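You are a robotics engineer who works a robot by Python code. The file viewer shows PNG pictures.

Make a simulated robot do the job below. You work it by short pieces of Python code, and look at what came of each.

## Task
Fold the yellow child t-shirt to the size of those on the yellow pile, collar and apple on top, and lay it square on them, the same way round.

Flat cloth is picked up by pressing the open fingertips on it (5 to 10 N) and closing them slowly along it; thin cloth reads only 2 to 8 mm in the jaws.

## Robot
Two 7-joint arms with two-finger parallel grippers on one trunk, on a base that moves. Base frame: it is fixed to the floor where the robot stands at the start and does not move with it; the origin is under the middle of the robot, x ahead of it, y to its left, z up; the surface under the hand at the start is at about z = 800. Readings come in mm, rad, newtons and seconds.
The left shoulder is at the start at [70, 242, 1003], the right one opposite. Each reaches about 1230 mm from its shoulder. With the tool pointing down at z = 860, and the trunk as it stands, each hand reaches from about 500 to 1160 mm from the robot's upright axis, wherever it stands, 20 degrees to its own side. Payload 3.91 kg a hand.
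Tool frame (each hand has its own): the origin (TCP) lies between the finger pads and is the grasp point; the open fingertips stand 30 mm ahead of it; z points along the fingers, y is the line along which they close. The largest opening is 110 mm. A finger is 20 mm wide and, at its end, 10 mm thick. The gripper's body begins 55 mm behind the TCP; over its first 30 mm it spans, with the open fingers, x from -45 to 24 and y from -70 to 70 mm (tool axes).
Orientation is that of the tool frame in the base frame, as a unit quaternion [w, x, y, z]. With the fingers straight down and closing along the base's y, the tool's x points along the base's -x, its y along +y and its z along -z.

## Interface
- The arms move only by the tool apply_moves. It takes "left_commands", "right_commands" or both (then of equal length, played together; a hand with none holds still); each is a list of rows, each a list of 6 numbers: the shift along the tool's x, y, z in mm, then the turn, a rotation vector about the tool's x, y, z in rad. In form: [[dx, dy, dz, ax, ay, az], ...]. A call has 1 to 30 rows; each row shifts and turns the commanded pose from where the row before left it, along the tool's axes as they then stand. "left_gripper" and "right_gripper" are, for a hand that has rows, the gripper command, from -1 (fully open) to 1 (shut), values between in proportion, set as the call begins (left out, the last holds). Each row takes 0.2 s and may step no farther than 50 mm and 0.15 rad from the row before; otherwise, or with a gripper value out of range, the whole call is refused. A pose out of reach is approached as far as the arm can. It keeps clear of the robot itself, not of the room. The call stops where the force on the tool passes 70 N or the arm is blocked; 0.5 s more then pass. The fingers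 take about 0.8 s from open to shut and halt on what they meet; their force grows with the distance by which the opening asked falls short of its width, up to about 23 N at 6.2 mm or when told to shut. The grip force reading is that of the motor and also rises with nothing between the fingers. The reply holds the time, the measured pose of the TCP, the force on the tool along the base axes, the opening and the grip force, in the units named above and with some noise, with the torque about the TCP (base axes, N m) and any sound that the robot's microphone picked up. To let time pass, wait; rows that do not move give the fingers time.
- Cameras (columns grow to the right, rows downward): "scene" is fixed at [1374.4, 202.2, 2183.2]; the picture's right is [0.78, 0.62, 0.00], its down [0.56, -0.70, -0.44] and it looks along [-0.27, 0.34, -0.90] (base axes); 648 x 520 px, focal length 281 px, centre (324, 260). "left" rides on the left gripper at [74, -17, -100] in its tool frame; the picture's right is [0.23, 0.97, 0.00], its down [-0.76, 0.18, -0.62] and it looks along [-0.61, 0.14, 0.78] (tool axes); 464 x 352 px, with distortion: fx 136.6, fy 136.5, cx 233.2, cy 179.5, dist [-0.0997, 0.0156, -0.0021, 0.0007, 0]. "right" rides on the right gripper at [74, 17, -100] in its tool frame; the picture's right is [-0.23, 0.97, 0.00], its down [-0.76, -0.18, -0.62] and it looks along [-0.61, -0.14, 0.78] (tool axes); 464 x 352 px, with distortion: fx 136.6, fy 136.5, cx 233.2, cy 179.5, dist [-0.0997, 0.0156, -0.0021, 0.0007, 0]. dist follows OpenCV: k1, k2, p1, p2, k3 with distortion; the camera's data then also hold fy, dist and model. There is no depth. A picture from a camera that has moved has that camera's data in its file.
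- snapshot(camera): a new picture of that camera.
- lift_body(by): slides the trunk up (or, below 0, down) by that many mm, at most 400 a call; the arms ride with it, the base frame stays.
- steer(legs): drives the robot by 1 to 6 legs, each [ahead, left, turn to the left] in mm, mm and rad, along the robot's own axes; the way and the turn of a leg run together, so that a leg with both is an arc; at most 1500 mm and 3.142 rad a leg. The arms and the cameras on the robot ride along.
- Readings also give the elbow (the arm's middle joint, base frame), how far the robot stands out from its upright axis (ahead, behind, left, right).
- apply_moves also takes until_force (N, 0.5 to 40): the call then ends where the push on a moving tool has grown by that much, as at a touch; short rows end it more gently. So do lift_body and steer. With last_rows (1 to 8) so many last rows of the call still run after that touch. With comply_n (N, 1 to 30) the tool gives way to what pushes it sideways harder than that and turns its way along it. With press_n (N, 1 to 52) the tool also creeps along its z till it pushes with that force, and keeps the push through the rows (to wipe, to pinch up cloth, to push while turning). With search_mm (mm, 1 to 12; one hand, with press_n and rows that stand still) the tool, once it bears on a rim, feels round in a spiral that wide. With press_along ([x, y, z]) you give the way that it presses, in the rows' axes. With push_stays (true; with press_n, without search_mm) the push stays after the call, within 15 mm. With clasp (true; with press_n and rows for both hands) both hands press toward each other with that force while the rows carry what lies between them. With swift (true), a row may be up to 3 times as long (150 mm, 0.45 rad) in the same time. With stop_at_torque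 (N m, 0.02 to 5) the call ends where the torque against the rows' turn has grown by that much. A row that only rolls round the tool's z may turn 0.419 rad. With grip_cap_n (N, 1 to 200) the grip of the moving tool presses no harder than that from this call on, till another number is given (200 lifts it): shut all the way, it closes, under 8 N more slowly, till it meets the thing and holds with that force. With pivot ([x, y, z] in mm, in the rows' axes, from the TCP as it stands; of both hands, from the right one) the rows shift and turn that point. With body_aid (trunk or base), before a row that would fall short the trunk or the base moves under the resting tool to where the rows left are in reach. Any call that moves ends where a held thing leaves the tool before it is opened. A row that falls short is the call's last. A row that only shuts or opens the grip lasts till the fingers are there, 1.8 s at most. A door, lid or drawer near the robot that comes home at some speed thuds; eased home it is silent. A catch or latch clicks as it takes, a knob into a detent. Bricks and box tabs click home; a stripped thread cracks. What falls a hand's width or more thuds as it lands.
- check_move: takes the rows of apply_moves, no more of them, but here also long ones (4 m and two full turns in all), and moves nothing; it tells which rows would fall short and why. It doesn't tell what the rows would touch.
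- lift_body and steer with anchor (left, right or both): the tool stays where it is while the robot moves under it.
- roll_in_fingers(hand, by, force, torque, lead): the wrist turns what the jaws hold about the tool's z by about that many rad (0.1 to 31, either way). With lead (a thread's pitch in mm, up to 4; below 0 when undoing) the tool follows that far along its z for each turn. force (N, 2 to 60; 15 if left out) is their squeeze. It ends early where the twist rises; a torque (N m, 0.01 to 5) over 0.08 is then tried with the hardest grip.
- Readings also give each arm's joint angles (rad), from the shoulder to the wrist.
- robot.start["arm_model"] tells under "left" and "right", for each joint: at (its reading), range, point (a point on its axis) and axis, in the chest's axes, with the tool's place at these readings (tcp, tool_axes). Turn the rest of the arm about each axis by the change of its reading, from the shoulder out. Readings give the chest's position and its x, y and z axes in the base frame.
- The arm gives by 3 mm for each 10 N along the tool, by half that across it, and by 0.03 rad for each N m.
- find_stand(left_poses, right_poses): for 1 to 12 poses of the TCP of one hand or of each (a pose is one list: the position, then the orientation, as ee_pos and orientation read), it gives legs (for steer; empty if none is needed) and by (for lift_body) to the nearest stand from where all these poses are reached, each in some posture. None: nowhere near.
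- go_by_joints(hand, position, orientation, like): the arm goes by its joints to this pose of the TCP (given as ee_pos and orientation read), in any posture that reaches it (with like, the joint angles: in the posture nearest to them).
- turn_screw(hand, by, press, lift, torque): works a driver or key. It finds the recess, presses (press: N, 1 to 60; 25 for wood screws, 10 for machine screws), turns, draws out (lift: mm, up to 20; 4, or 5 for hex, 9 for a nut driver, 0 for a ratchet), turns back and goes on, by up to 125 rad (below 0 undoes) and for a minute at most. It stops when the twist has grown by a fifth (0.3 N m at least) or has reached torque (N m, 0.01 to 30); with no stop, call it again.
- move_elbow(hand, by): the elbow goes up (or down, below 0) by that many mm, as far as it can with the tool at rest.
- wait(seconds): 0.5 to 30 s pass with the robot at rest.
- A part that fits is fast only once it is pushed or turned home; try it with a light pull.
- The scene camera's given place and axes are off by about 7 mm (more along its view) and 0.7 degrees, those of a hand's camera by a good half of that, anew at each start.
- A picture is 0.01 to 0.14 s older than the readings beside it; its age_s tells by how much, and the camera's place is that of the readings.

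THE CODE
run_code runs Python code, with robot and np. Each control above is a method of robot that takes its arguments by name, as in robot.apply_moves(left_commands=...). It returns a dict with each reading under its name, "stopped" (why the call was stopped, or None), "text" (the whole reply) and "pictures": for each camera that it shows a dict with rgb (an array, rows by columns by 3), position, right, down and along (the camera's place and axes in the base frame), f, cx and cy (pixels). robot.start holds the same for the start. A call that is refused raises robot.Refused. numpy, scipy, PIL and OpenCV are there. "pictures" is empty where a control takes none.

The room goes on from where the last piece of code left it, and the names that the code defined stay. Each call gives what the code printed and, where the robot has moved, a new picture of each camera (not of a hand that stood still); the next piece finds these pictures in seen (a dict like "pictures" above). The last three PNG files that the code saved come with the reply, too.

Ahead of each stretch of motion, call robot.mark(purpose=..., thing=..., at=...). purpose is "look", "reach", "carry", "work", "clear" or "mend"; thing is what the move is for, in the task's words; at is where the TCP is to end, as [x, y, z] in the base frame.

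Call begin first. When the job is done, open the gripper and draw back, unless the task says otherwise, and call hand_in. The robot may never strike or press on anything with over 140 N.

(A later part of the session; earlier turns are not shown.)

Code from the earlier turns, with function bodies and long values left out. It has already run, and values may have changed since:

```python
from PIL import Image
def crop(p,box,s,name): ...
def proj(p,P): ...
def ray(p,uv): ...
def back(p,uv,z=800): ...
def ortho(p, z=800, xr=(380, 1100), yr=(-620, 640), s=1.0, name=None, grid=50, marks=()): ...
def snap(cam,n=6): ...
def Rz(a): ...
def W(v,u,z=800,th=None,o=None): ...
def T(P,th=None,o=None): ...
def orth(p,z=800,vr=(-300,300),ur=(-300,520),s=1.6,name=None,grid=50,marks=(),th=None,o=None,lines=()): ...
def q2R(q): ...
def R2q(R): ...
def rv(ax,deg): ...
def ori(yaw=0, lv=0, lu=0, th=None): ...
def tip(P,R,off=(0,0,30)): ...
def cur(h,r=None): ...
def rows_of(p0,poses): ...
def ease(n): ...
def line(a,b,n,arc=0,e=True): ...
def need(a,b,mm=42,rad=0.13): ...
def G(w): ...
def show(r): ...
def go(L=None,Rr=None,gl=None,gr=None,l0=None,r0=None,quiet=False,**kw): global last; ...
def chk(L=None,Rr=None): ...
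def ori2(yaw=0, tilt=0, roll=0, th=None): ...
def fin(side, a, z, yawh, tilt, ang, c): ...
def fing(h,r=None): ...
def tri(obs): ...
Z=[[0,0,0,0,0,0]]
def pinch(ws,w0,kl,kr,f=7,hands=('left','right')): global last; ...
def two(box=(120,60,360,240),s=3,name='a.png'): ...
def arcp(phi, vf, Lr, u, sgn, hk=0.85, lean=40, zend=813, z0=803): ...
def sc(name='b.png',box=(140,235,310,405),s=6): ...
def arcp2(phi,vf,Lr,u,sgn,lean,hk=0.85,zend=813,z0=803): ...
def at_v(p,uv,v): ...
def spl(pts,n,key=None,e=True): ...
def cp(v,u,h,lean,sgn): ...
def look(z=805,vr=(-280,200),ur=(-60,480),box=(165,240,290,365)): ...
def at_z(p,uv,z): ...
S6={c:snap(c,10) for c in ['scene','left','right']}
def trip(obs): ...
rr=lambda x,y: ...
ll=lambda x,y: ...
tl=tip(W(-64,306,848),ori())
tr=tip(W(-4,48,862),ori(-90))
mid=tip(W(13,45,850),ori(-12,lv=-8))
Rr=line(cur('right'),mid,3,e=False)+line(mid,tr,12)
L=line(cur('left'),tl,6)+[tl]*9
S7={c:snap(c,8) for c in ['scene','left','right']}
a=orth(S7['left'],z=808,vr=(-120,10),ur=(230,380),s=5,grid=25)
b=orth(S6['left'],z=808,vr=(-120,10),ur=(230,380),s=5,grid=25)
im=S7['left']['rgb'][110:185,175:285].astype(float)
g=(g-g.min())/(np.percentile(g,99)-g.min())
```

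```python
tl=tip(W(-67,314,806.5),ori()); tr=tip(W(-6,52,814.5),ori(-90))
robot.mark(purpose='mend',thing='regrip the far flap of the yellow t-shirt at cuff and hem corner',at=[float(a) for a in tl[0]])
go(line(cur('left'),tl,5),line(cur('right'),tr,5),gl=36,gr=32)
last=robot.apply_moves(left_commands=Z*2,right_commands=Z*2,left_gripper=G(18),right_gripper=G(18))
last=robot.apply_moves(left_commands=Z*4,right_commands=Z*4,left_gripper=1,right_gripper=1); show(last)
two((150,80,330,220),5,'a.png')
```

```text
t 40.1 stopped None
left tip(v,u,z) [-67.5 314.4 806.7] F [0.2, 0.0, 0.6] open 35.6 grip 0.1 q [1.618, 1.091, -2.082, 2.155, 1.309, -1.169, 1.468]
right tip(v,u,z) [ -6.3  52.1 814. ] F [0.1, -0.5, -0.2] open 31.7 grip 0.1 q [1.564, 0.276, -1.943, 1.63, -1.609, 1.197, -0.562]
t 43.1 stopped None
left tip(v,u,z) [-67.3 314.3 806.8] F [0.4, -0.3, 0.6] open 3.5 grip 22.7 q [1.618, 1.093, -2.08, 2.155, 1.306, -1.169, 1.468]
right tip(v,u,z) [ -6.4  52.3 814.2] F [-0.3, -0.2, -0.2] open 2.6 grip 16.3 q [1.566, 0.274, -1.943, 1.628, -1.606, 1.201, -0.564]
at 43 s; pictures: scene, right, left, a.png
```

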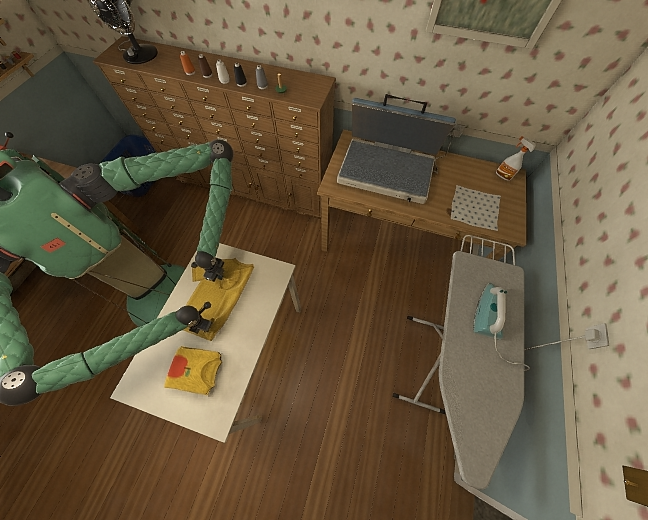

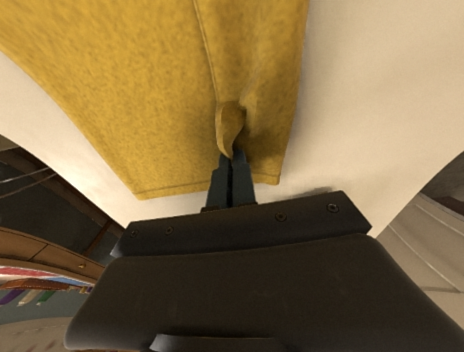

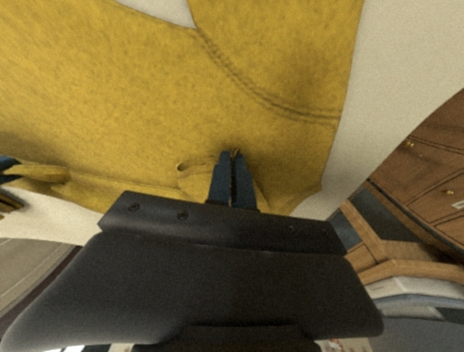

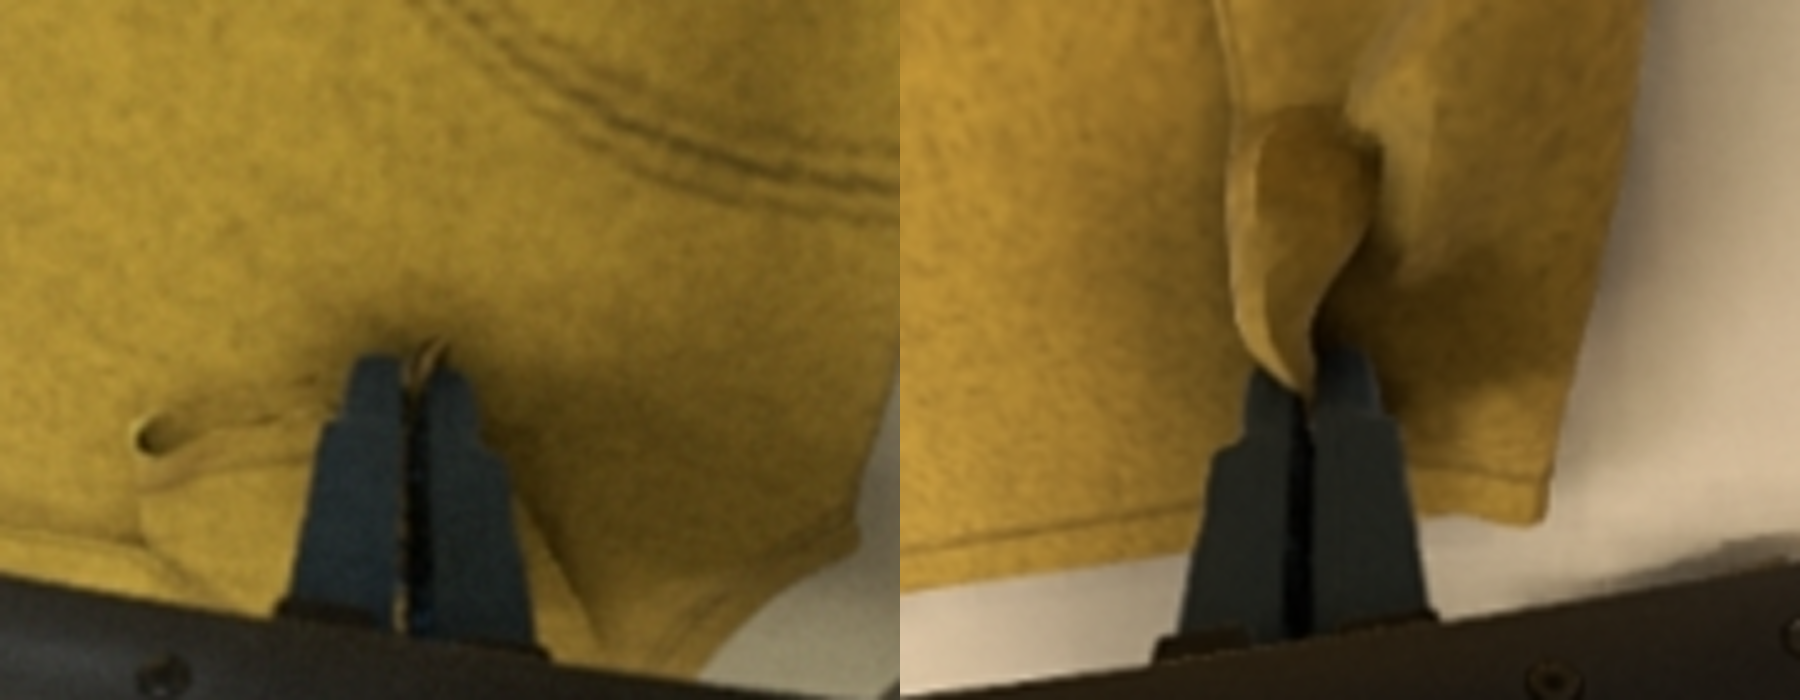

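```python
n=14; e=ease(n); key=[0,.26,.5,.77,1]
L=[tip(W(v,314,803+h),ori(lv=25*s)) for (v,h),s in zip(spl([(-67,4),(0,70),(70,120),(150,92),(214,42)],n,key),e)]
Rr=[tip(W(v,52,803+h),ori(-90,lv=10*s)) for (v,h),s in zip(spl([(-6,11),(24,42),(56,60),(100,46),(136,16)],n,key),e)]
robot.mark(purpose='mend',thing='open the far flap of the yellow t-shirt to refold it on its line',at=[float(a) for a in L[-1][0]])
r=chk(L,Rr)
if 'every row' in r['text']:
    go(L,Rr); p=look(vr=(-280,280)); two((0,0,464,220),2,'c.png')
```

```text
every row is in reach
t 47.0 stopped None
left tip(v,u,z) [215.8 315.1 843.4] F [-0.1, -0.3, -0.1] open 3.5 grip 22.7 q [1.546, 0.764, -1.918, 1.176, 1.983, -1.548, 0.693]
right tip(v,u,z) [136.4  52.4 819.7] F [-0.4, -0.3, -0.4] open 2.6 grip 15.7 q [1.494, 0.049, -1.861, 1.051, -1.393, 1.401, -0.942]
at 47 s; pictures: scene, right, left, b.png, a.png, c.png
```

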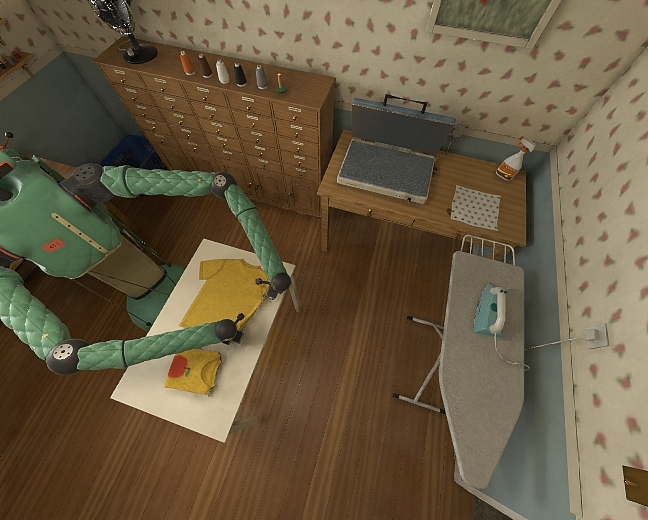

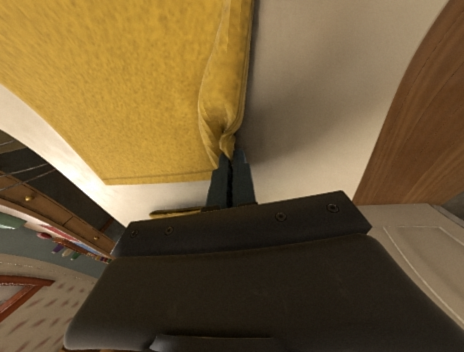

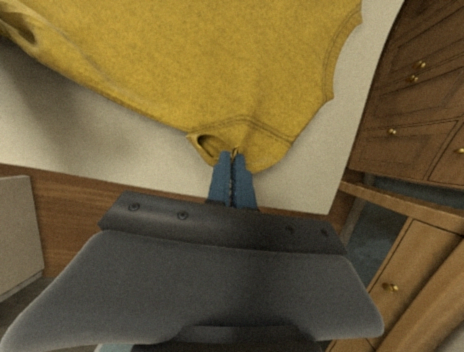

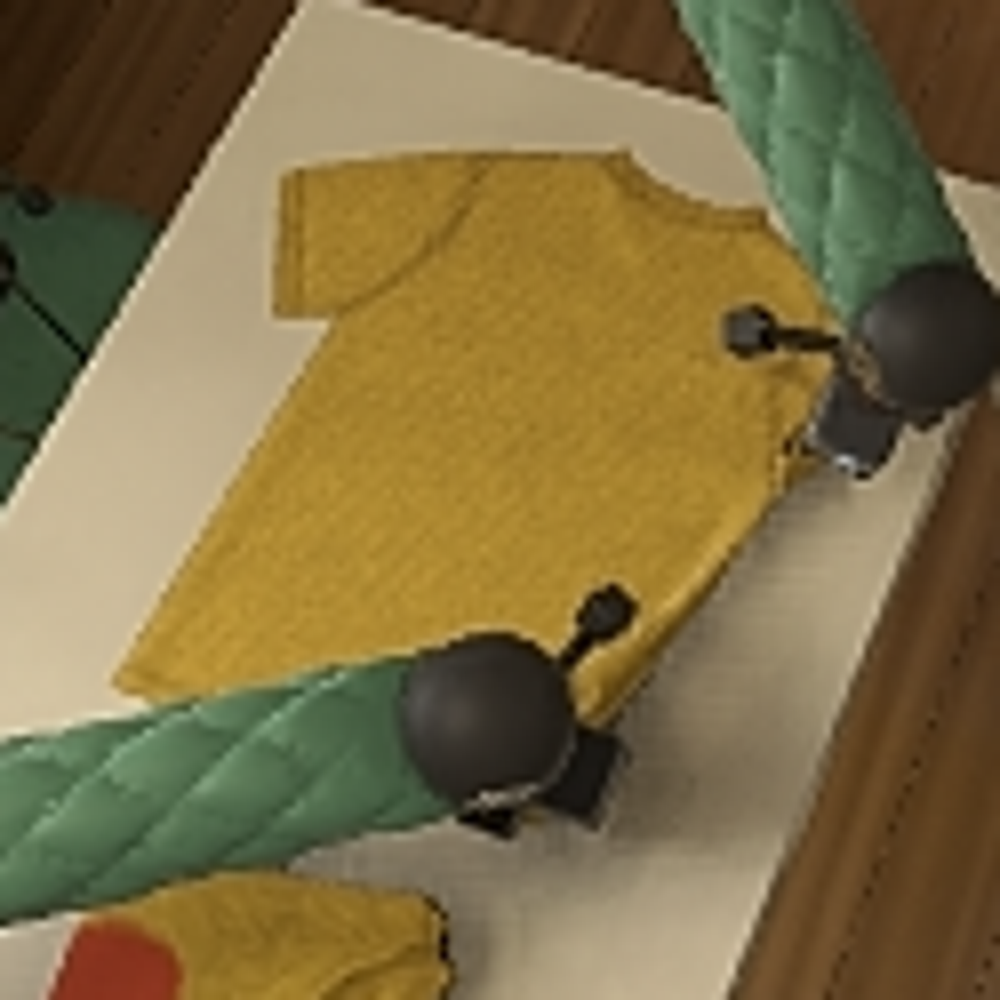

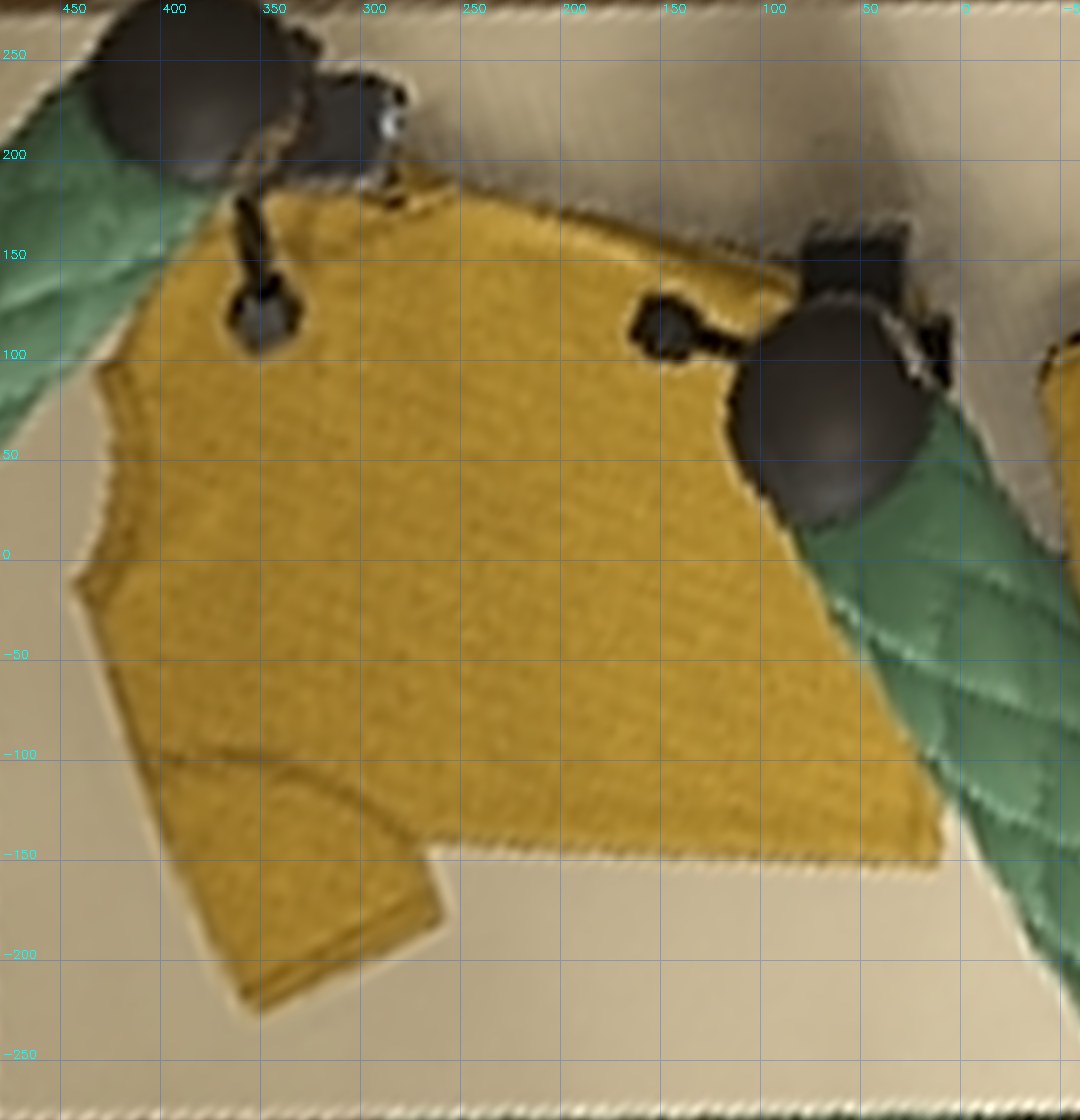

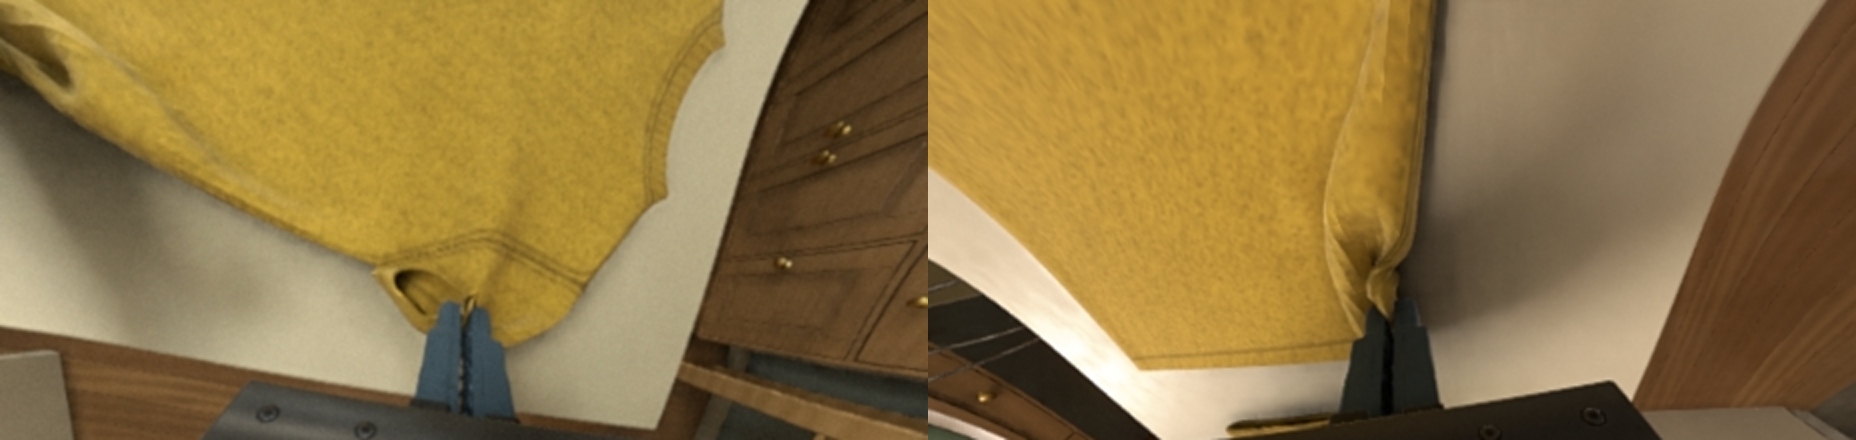

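```python
S8={c:snap(c,8) for c in ['scene','left','right']}
orth(S8['left'],z=803,vr=(-100,250),ur=(0,480),s=2.5,name='a.png',grid=25)
orth(S8['right'],z=803,vr=(-200,200),ur=(-30,220),s=2.5,name='b.png',grid=25)
crop(S8['right'],(150,0,310,200),5,'c.png')
```

```text
at 47 s; pictures: a.png, b.png, c.png
```

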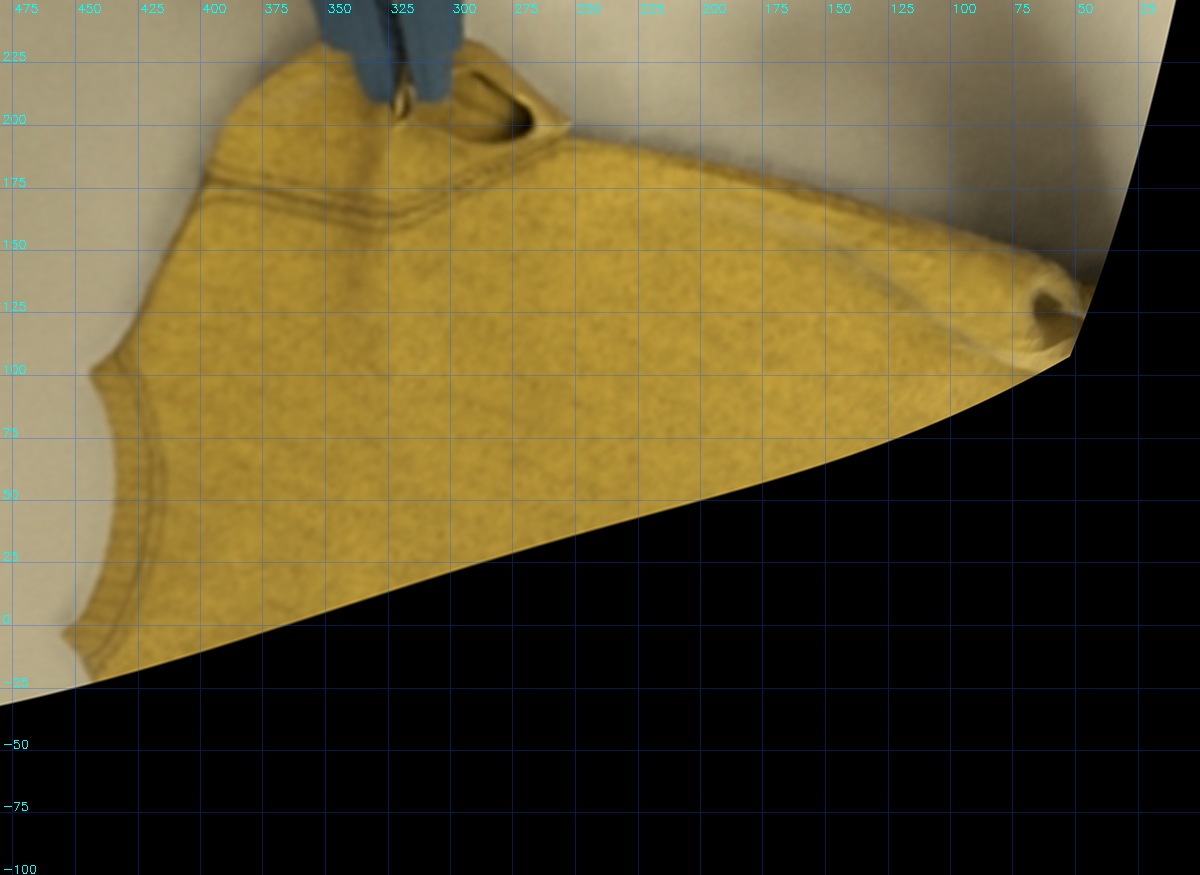

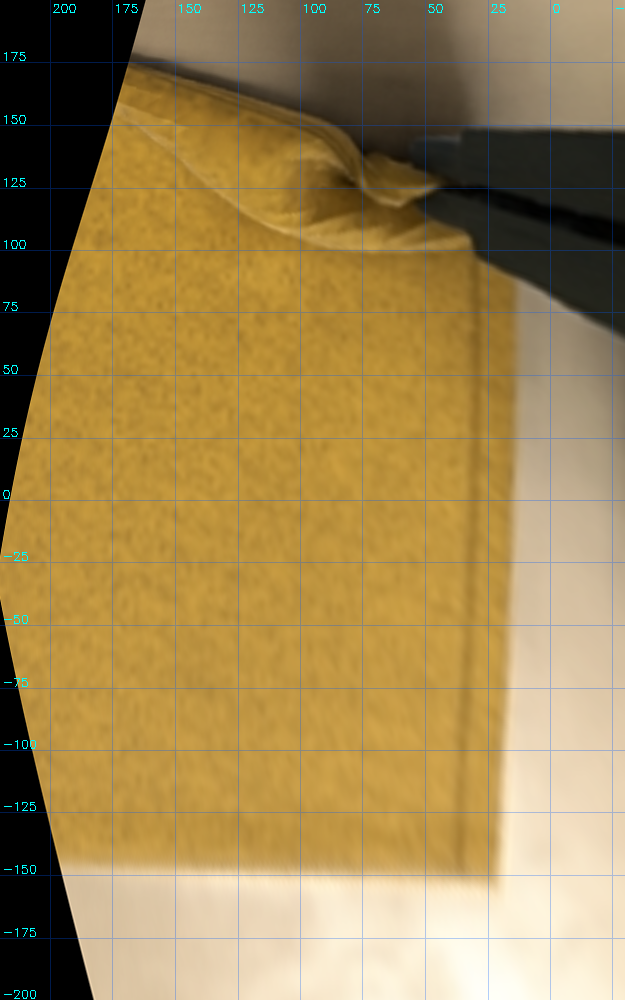

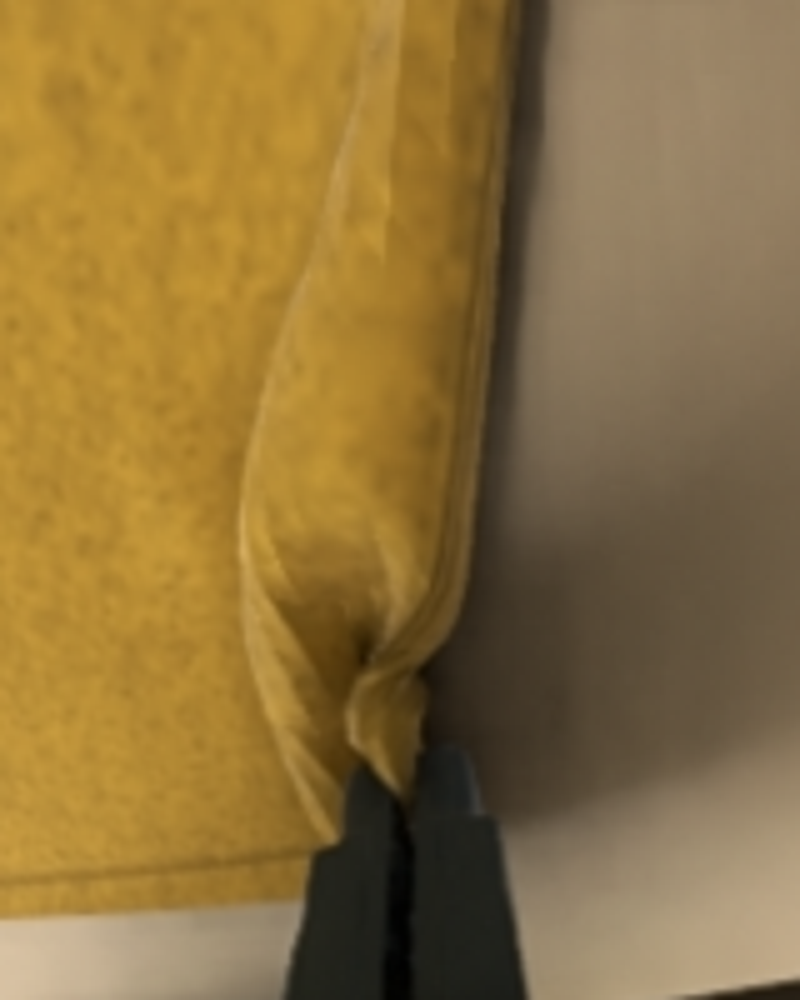

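```python
n=14; e=ease(n); key=[0,.24,.46,.62,.83,1]
L=[tip(W(v,315+11*s,803+h),ori(-3*s,lv=25*(1-s))) for (v,h),s in zip(spl([(215,42),(166,82),(121,108),(83,86),(33,42),(-5,8)],n,key),e)]
Rr=[tip(W(v,52+2*s,803+h),ori(-90,lv=10-45*s)) for (v,h),s in zip(spl([(136,16),(120,40),(103,46),(90,38),(77,27),(68,18)],n,key),e)]
robot.mark(purpose='work',thing='fold the far side of the yellow t-shirt in',at=[float(a) for a in L[-1][0]])
r=chk(L,Rr)
if 'every row' in r['text']:
    go(L,Rr); p=look(vr=(-250,200)); two((0,0,464,220),2,'c.png')
```

```text
every row is in reach
t 50.5 stopped None
left tip(v,u,z) [ -6.6 325.4 811.8] F [0.2, -0.1, 0.1] open 3.5 grip 22.9 q [1.595, 1.082, -2.033, 2.026, 1.368, -1.175, 1.286]
right tip(v,u,z) [ 68.   53.6 821.3] F [-0.4, -0.4, 0.4] open 2.6 grip 15.8 q [1.548, 0.302, -2.009, 1.733, -2.36, 0.951, -0.106]
at 51 s; pictures: scene, right, left, b.png, a.png, c.png
```

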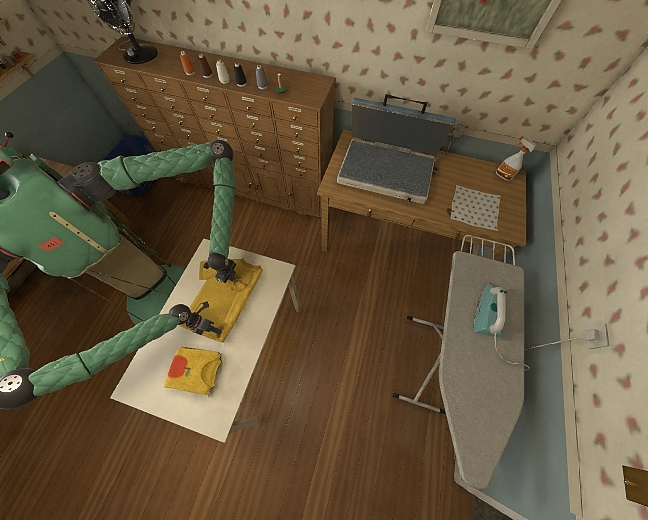

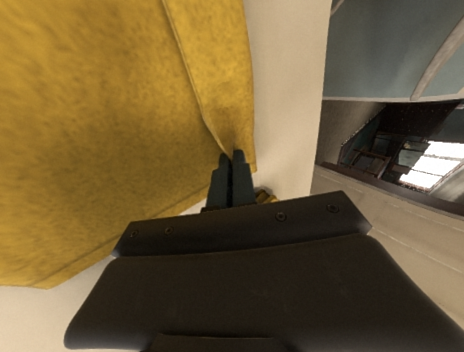

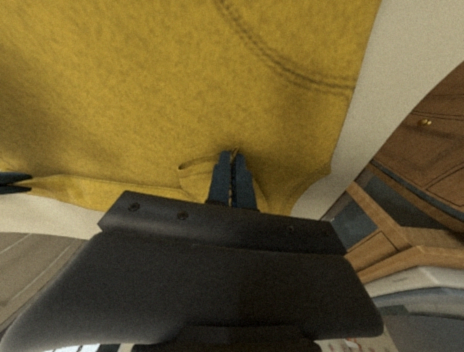

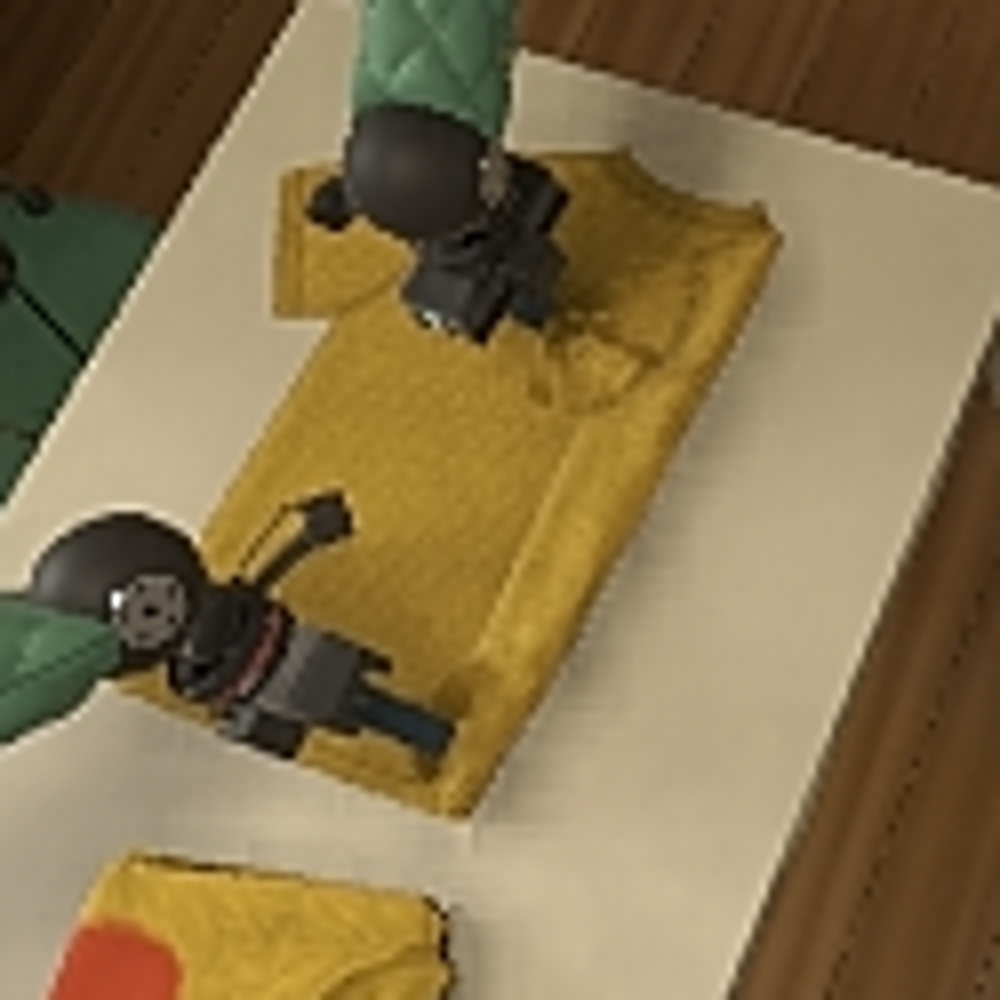

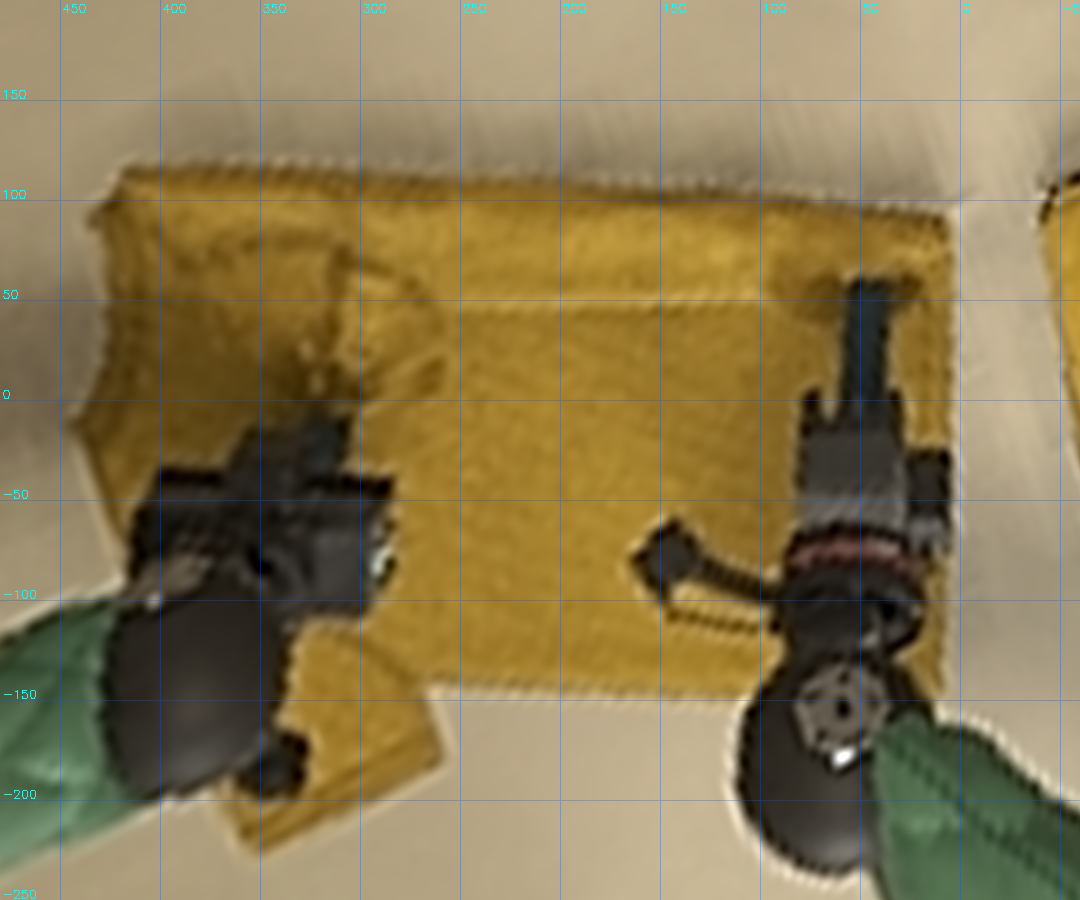

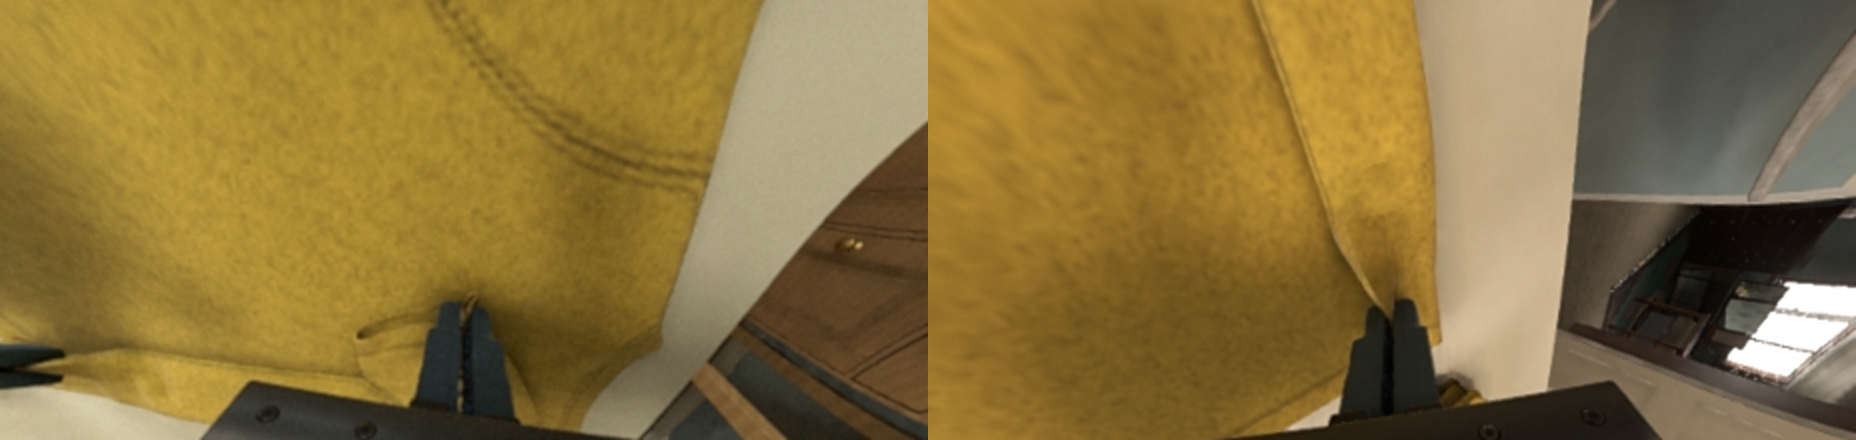

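```python
robot.mark(purpose='clear',thing='far side of the yellow t-shirt',at=[float(a) for a in tip(W(-10,326,850),ori())[0]])
l0=cur('left'); r0=cur('right')
L=[l0,l0,l0]+[tip(W(v,326,z),ori(-3)) for v,z in [(-7,820),(-12,842)]]
Rr=[r0]+[tip(W(v,54,z),ori(-90,lv=-35)) for v,z in [(66,821),(63,822),(54,830),(38,848)]]
go(L,Rr,gl=30,gr=26,quiet=True)
tl=tip(W(-190,345,850),ori(-94)); tr=tip(W(-129,42,850),ori(-94))
robot.mark(purpose='reach',thing='yellow t-shirt, near sleeve and near hem corner',at=[float(a) for a in tl[0]])
n=max(need(cur('left'),tl),need(cur('right'),tr))
L=line(cur('left'),tl,n,arc=15); Rr=line(cur('right'),tr,n,arc=15)
chk(L,Rr); go(L,Rr,gl=32,gr=32)
p=look(vr=(-250,200))
S9={c:snap(c,6) for c in ['left','right']}
a=orth(S9['left'],z=803,vr=(-260,150),ur=(150,460),s=2.5,lines=fing('left'),grid=25)
b=orth(S9['right'],z=803,vr=(-260,150),ur=(-100,200),s=2.5,lines=fing('right'),grid=25)
Image.fromarray(np.hstack([a,b])).save('c.png')
```

```text
every row is in reach
t 56.0 stopped None
left tip(v,u,z) [-190.   344.8  849. ] F [0.2, -0.2, 0.2] open 30.5 grip 0.0 q [1.653, 1.218, -2.114, 2.438, 1.215, -1.257, -0.014]
right tip(v,u,z) [-128.    41.7  849.7] F [-0.2, -0.1, -0.2] open 31.6 grip 0.1 q [1.635, 0.405, -1.979, 1.96, -1.674, 1.192, -0.291]
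at 56 s; pictures: scene, right, left, b.png, a.png, c.png
```

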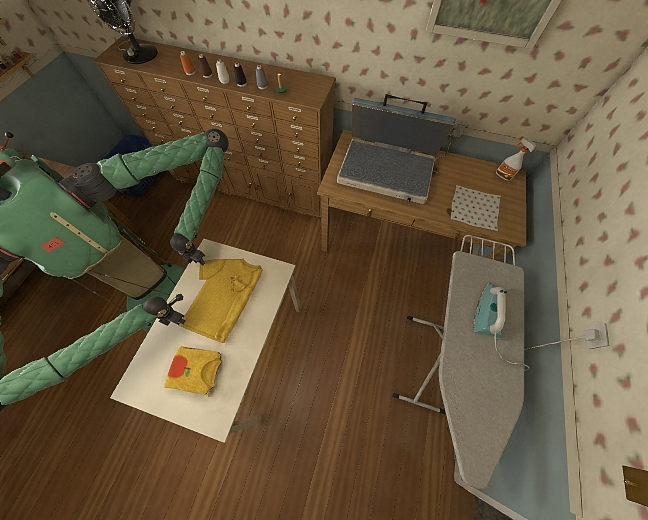

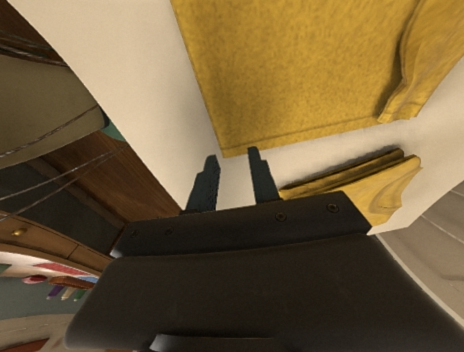

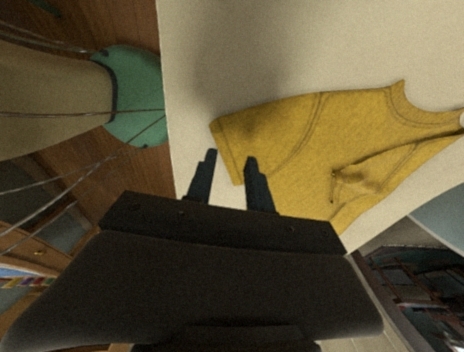

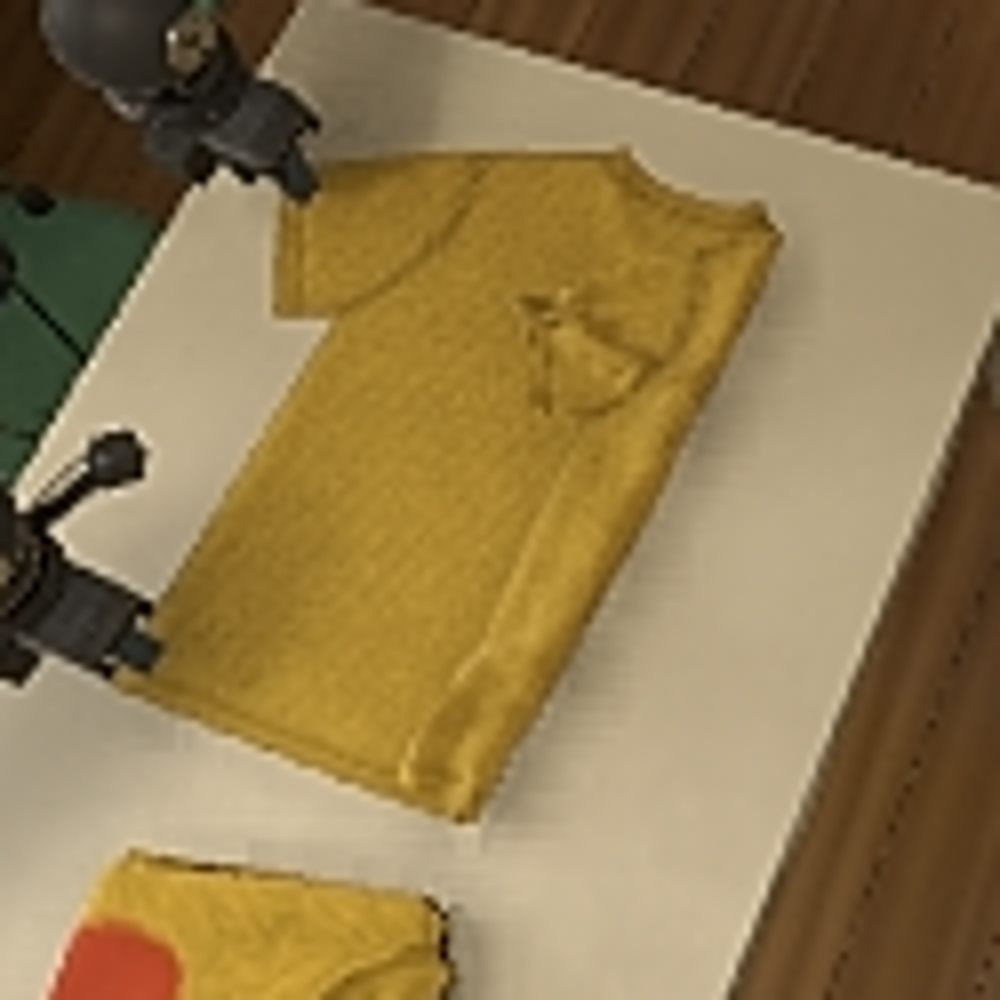

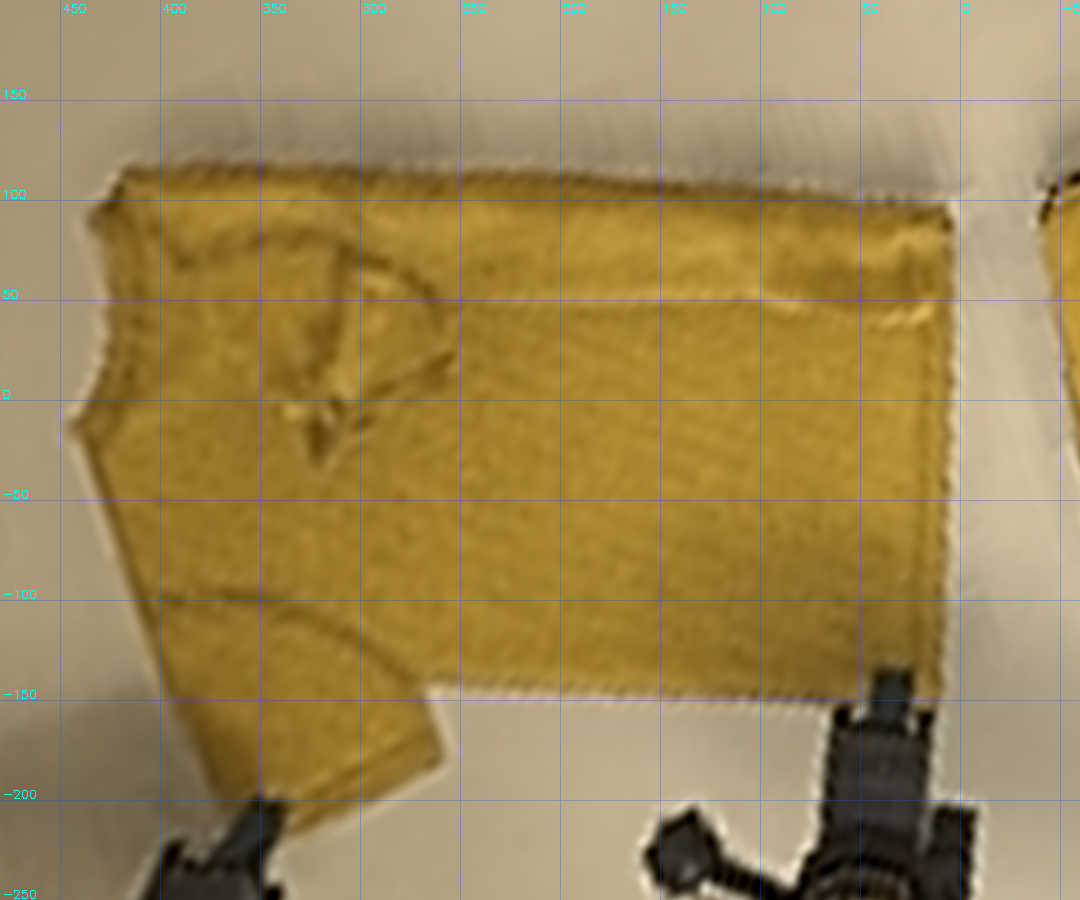

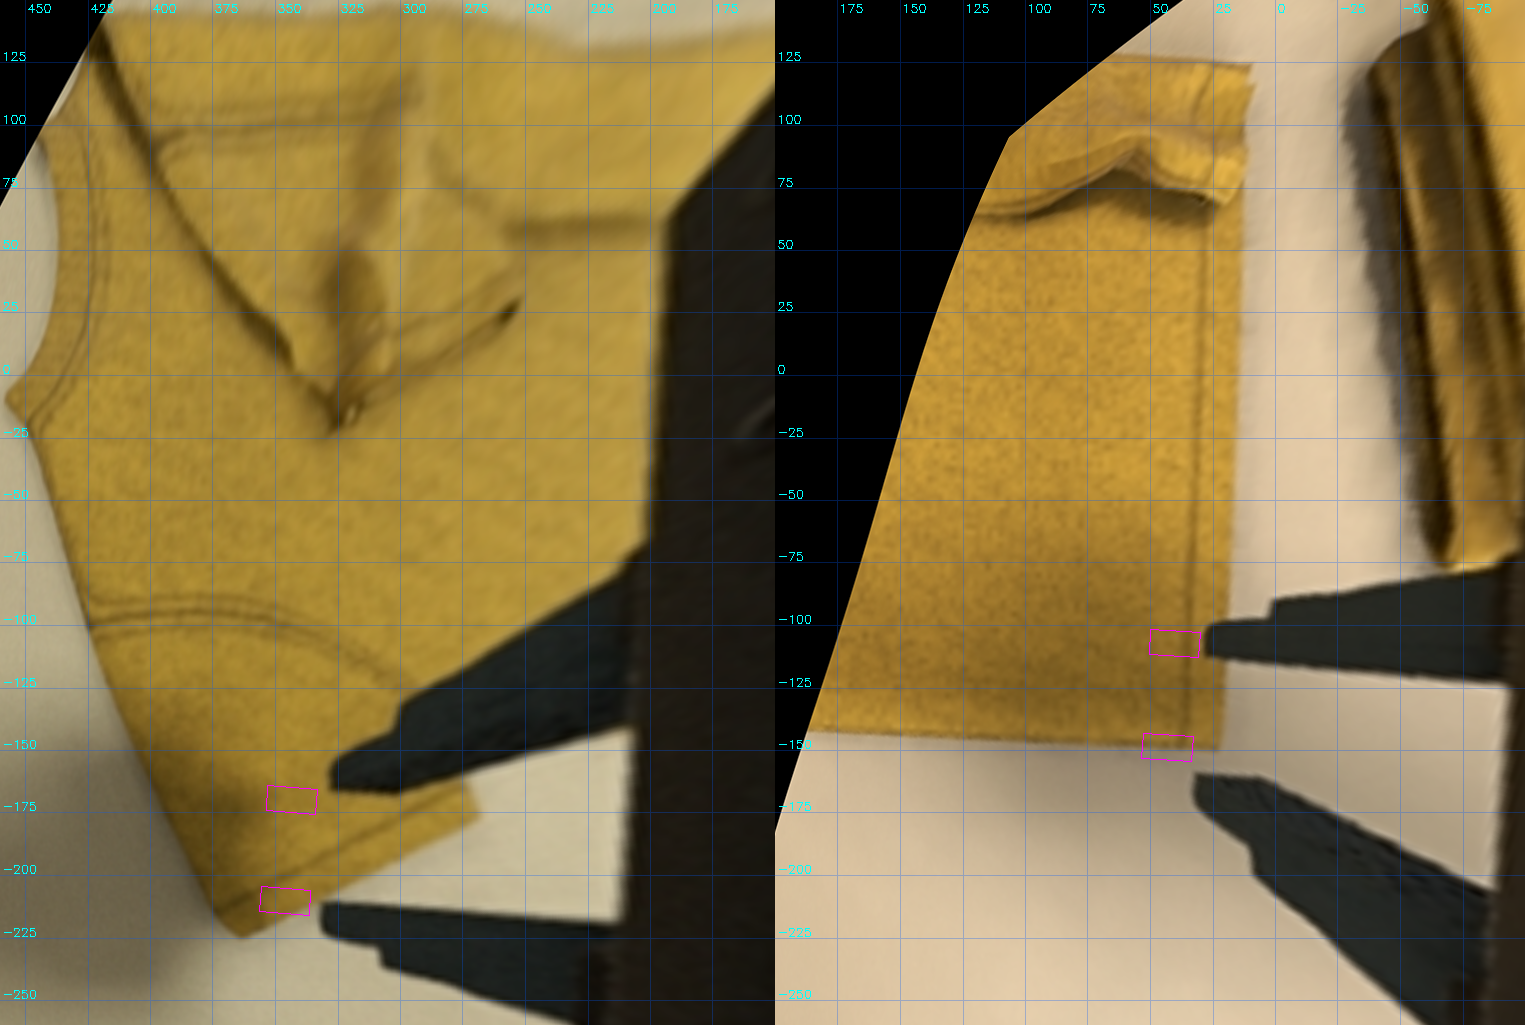

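```python
tl=tip(W(-190,348,806.5),ori(-94)); tr=tip(W(-125,42,806.5),ori(-94))
robot.mark(purpose='reach',thing='yellow t-shirt, near sleeve and near hem corner',at=[float(a) for a in tl[0]])
go(line(cur('left'),tl,4),line(cur('right'),tr,4),quiet=True)
last=robot.apply_moves(left_commands=Z*4,right_commands=Z*4,press_n=7); show(last)
robot.mark(purpose='work',thing='pinch up the near side of the yellow t-shirt',at=last['left_ee_pos'])
pinch([23,14,0],31,0.9,0.9); show(last)
two()
```

```text
t 58.3 stopped None
left tip(v,u,z) [-189.3  347.7  802.5] F [0.5, 0.0, 7.0] open 30.5 grip 0.1 q [1.599, 1.189, -2.166, 2.396, 1.126, -1.194, 0.0]
right tip(v,u,z) [-124.9   42.   802.2] F [0.8, -0.4, 7.1] open 31.7 grip 0.1 q [1.58, 0.387, -2.009, 1.918, -1.735, 1.157, -0.29]
23 [(21.2, 0.7, [0.1, -0.9, 7.7], 832.4), (21.3, 0.0, [-3.0, -0.5, 8.8], 832.3)] 59.5 None
14 [(14.4, 0.5, [-1.4, 0.0, 7.4], 832.4), (14.0, 0.1, [-2.0, -0.7, 5.7], 832.4)] 60.5 None
0 [(3.4, 22.9, [-1.6, -0.8, 7.5], 832.5), (5.2, 3.0, [-1.6, -0.8, 5.8], 832.4)] 61.8 None
t 61.8 stopped None
left tip(v,u,z) [-178.1  346.9  802.5] F [-1.6, -0.8, 7.5] open 3.4 grip 22.9 q [1.6, 1.19, -2.157, 2.375, 1.14, -1.185, -0.026]
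right tip(v,u,z) [-113.4   40.9  802.4] F [-1.6, -0.8, 5.8] open 5.2 grip 3.0 q [1.576, 0.382, -1.998, 1.887, -1.709, 1.161, -0.321]
at 62 s; pictures: scene, right, left, a.png
```

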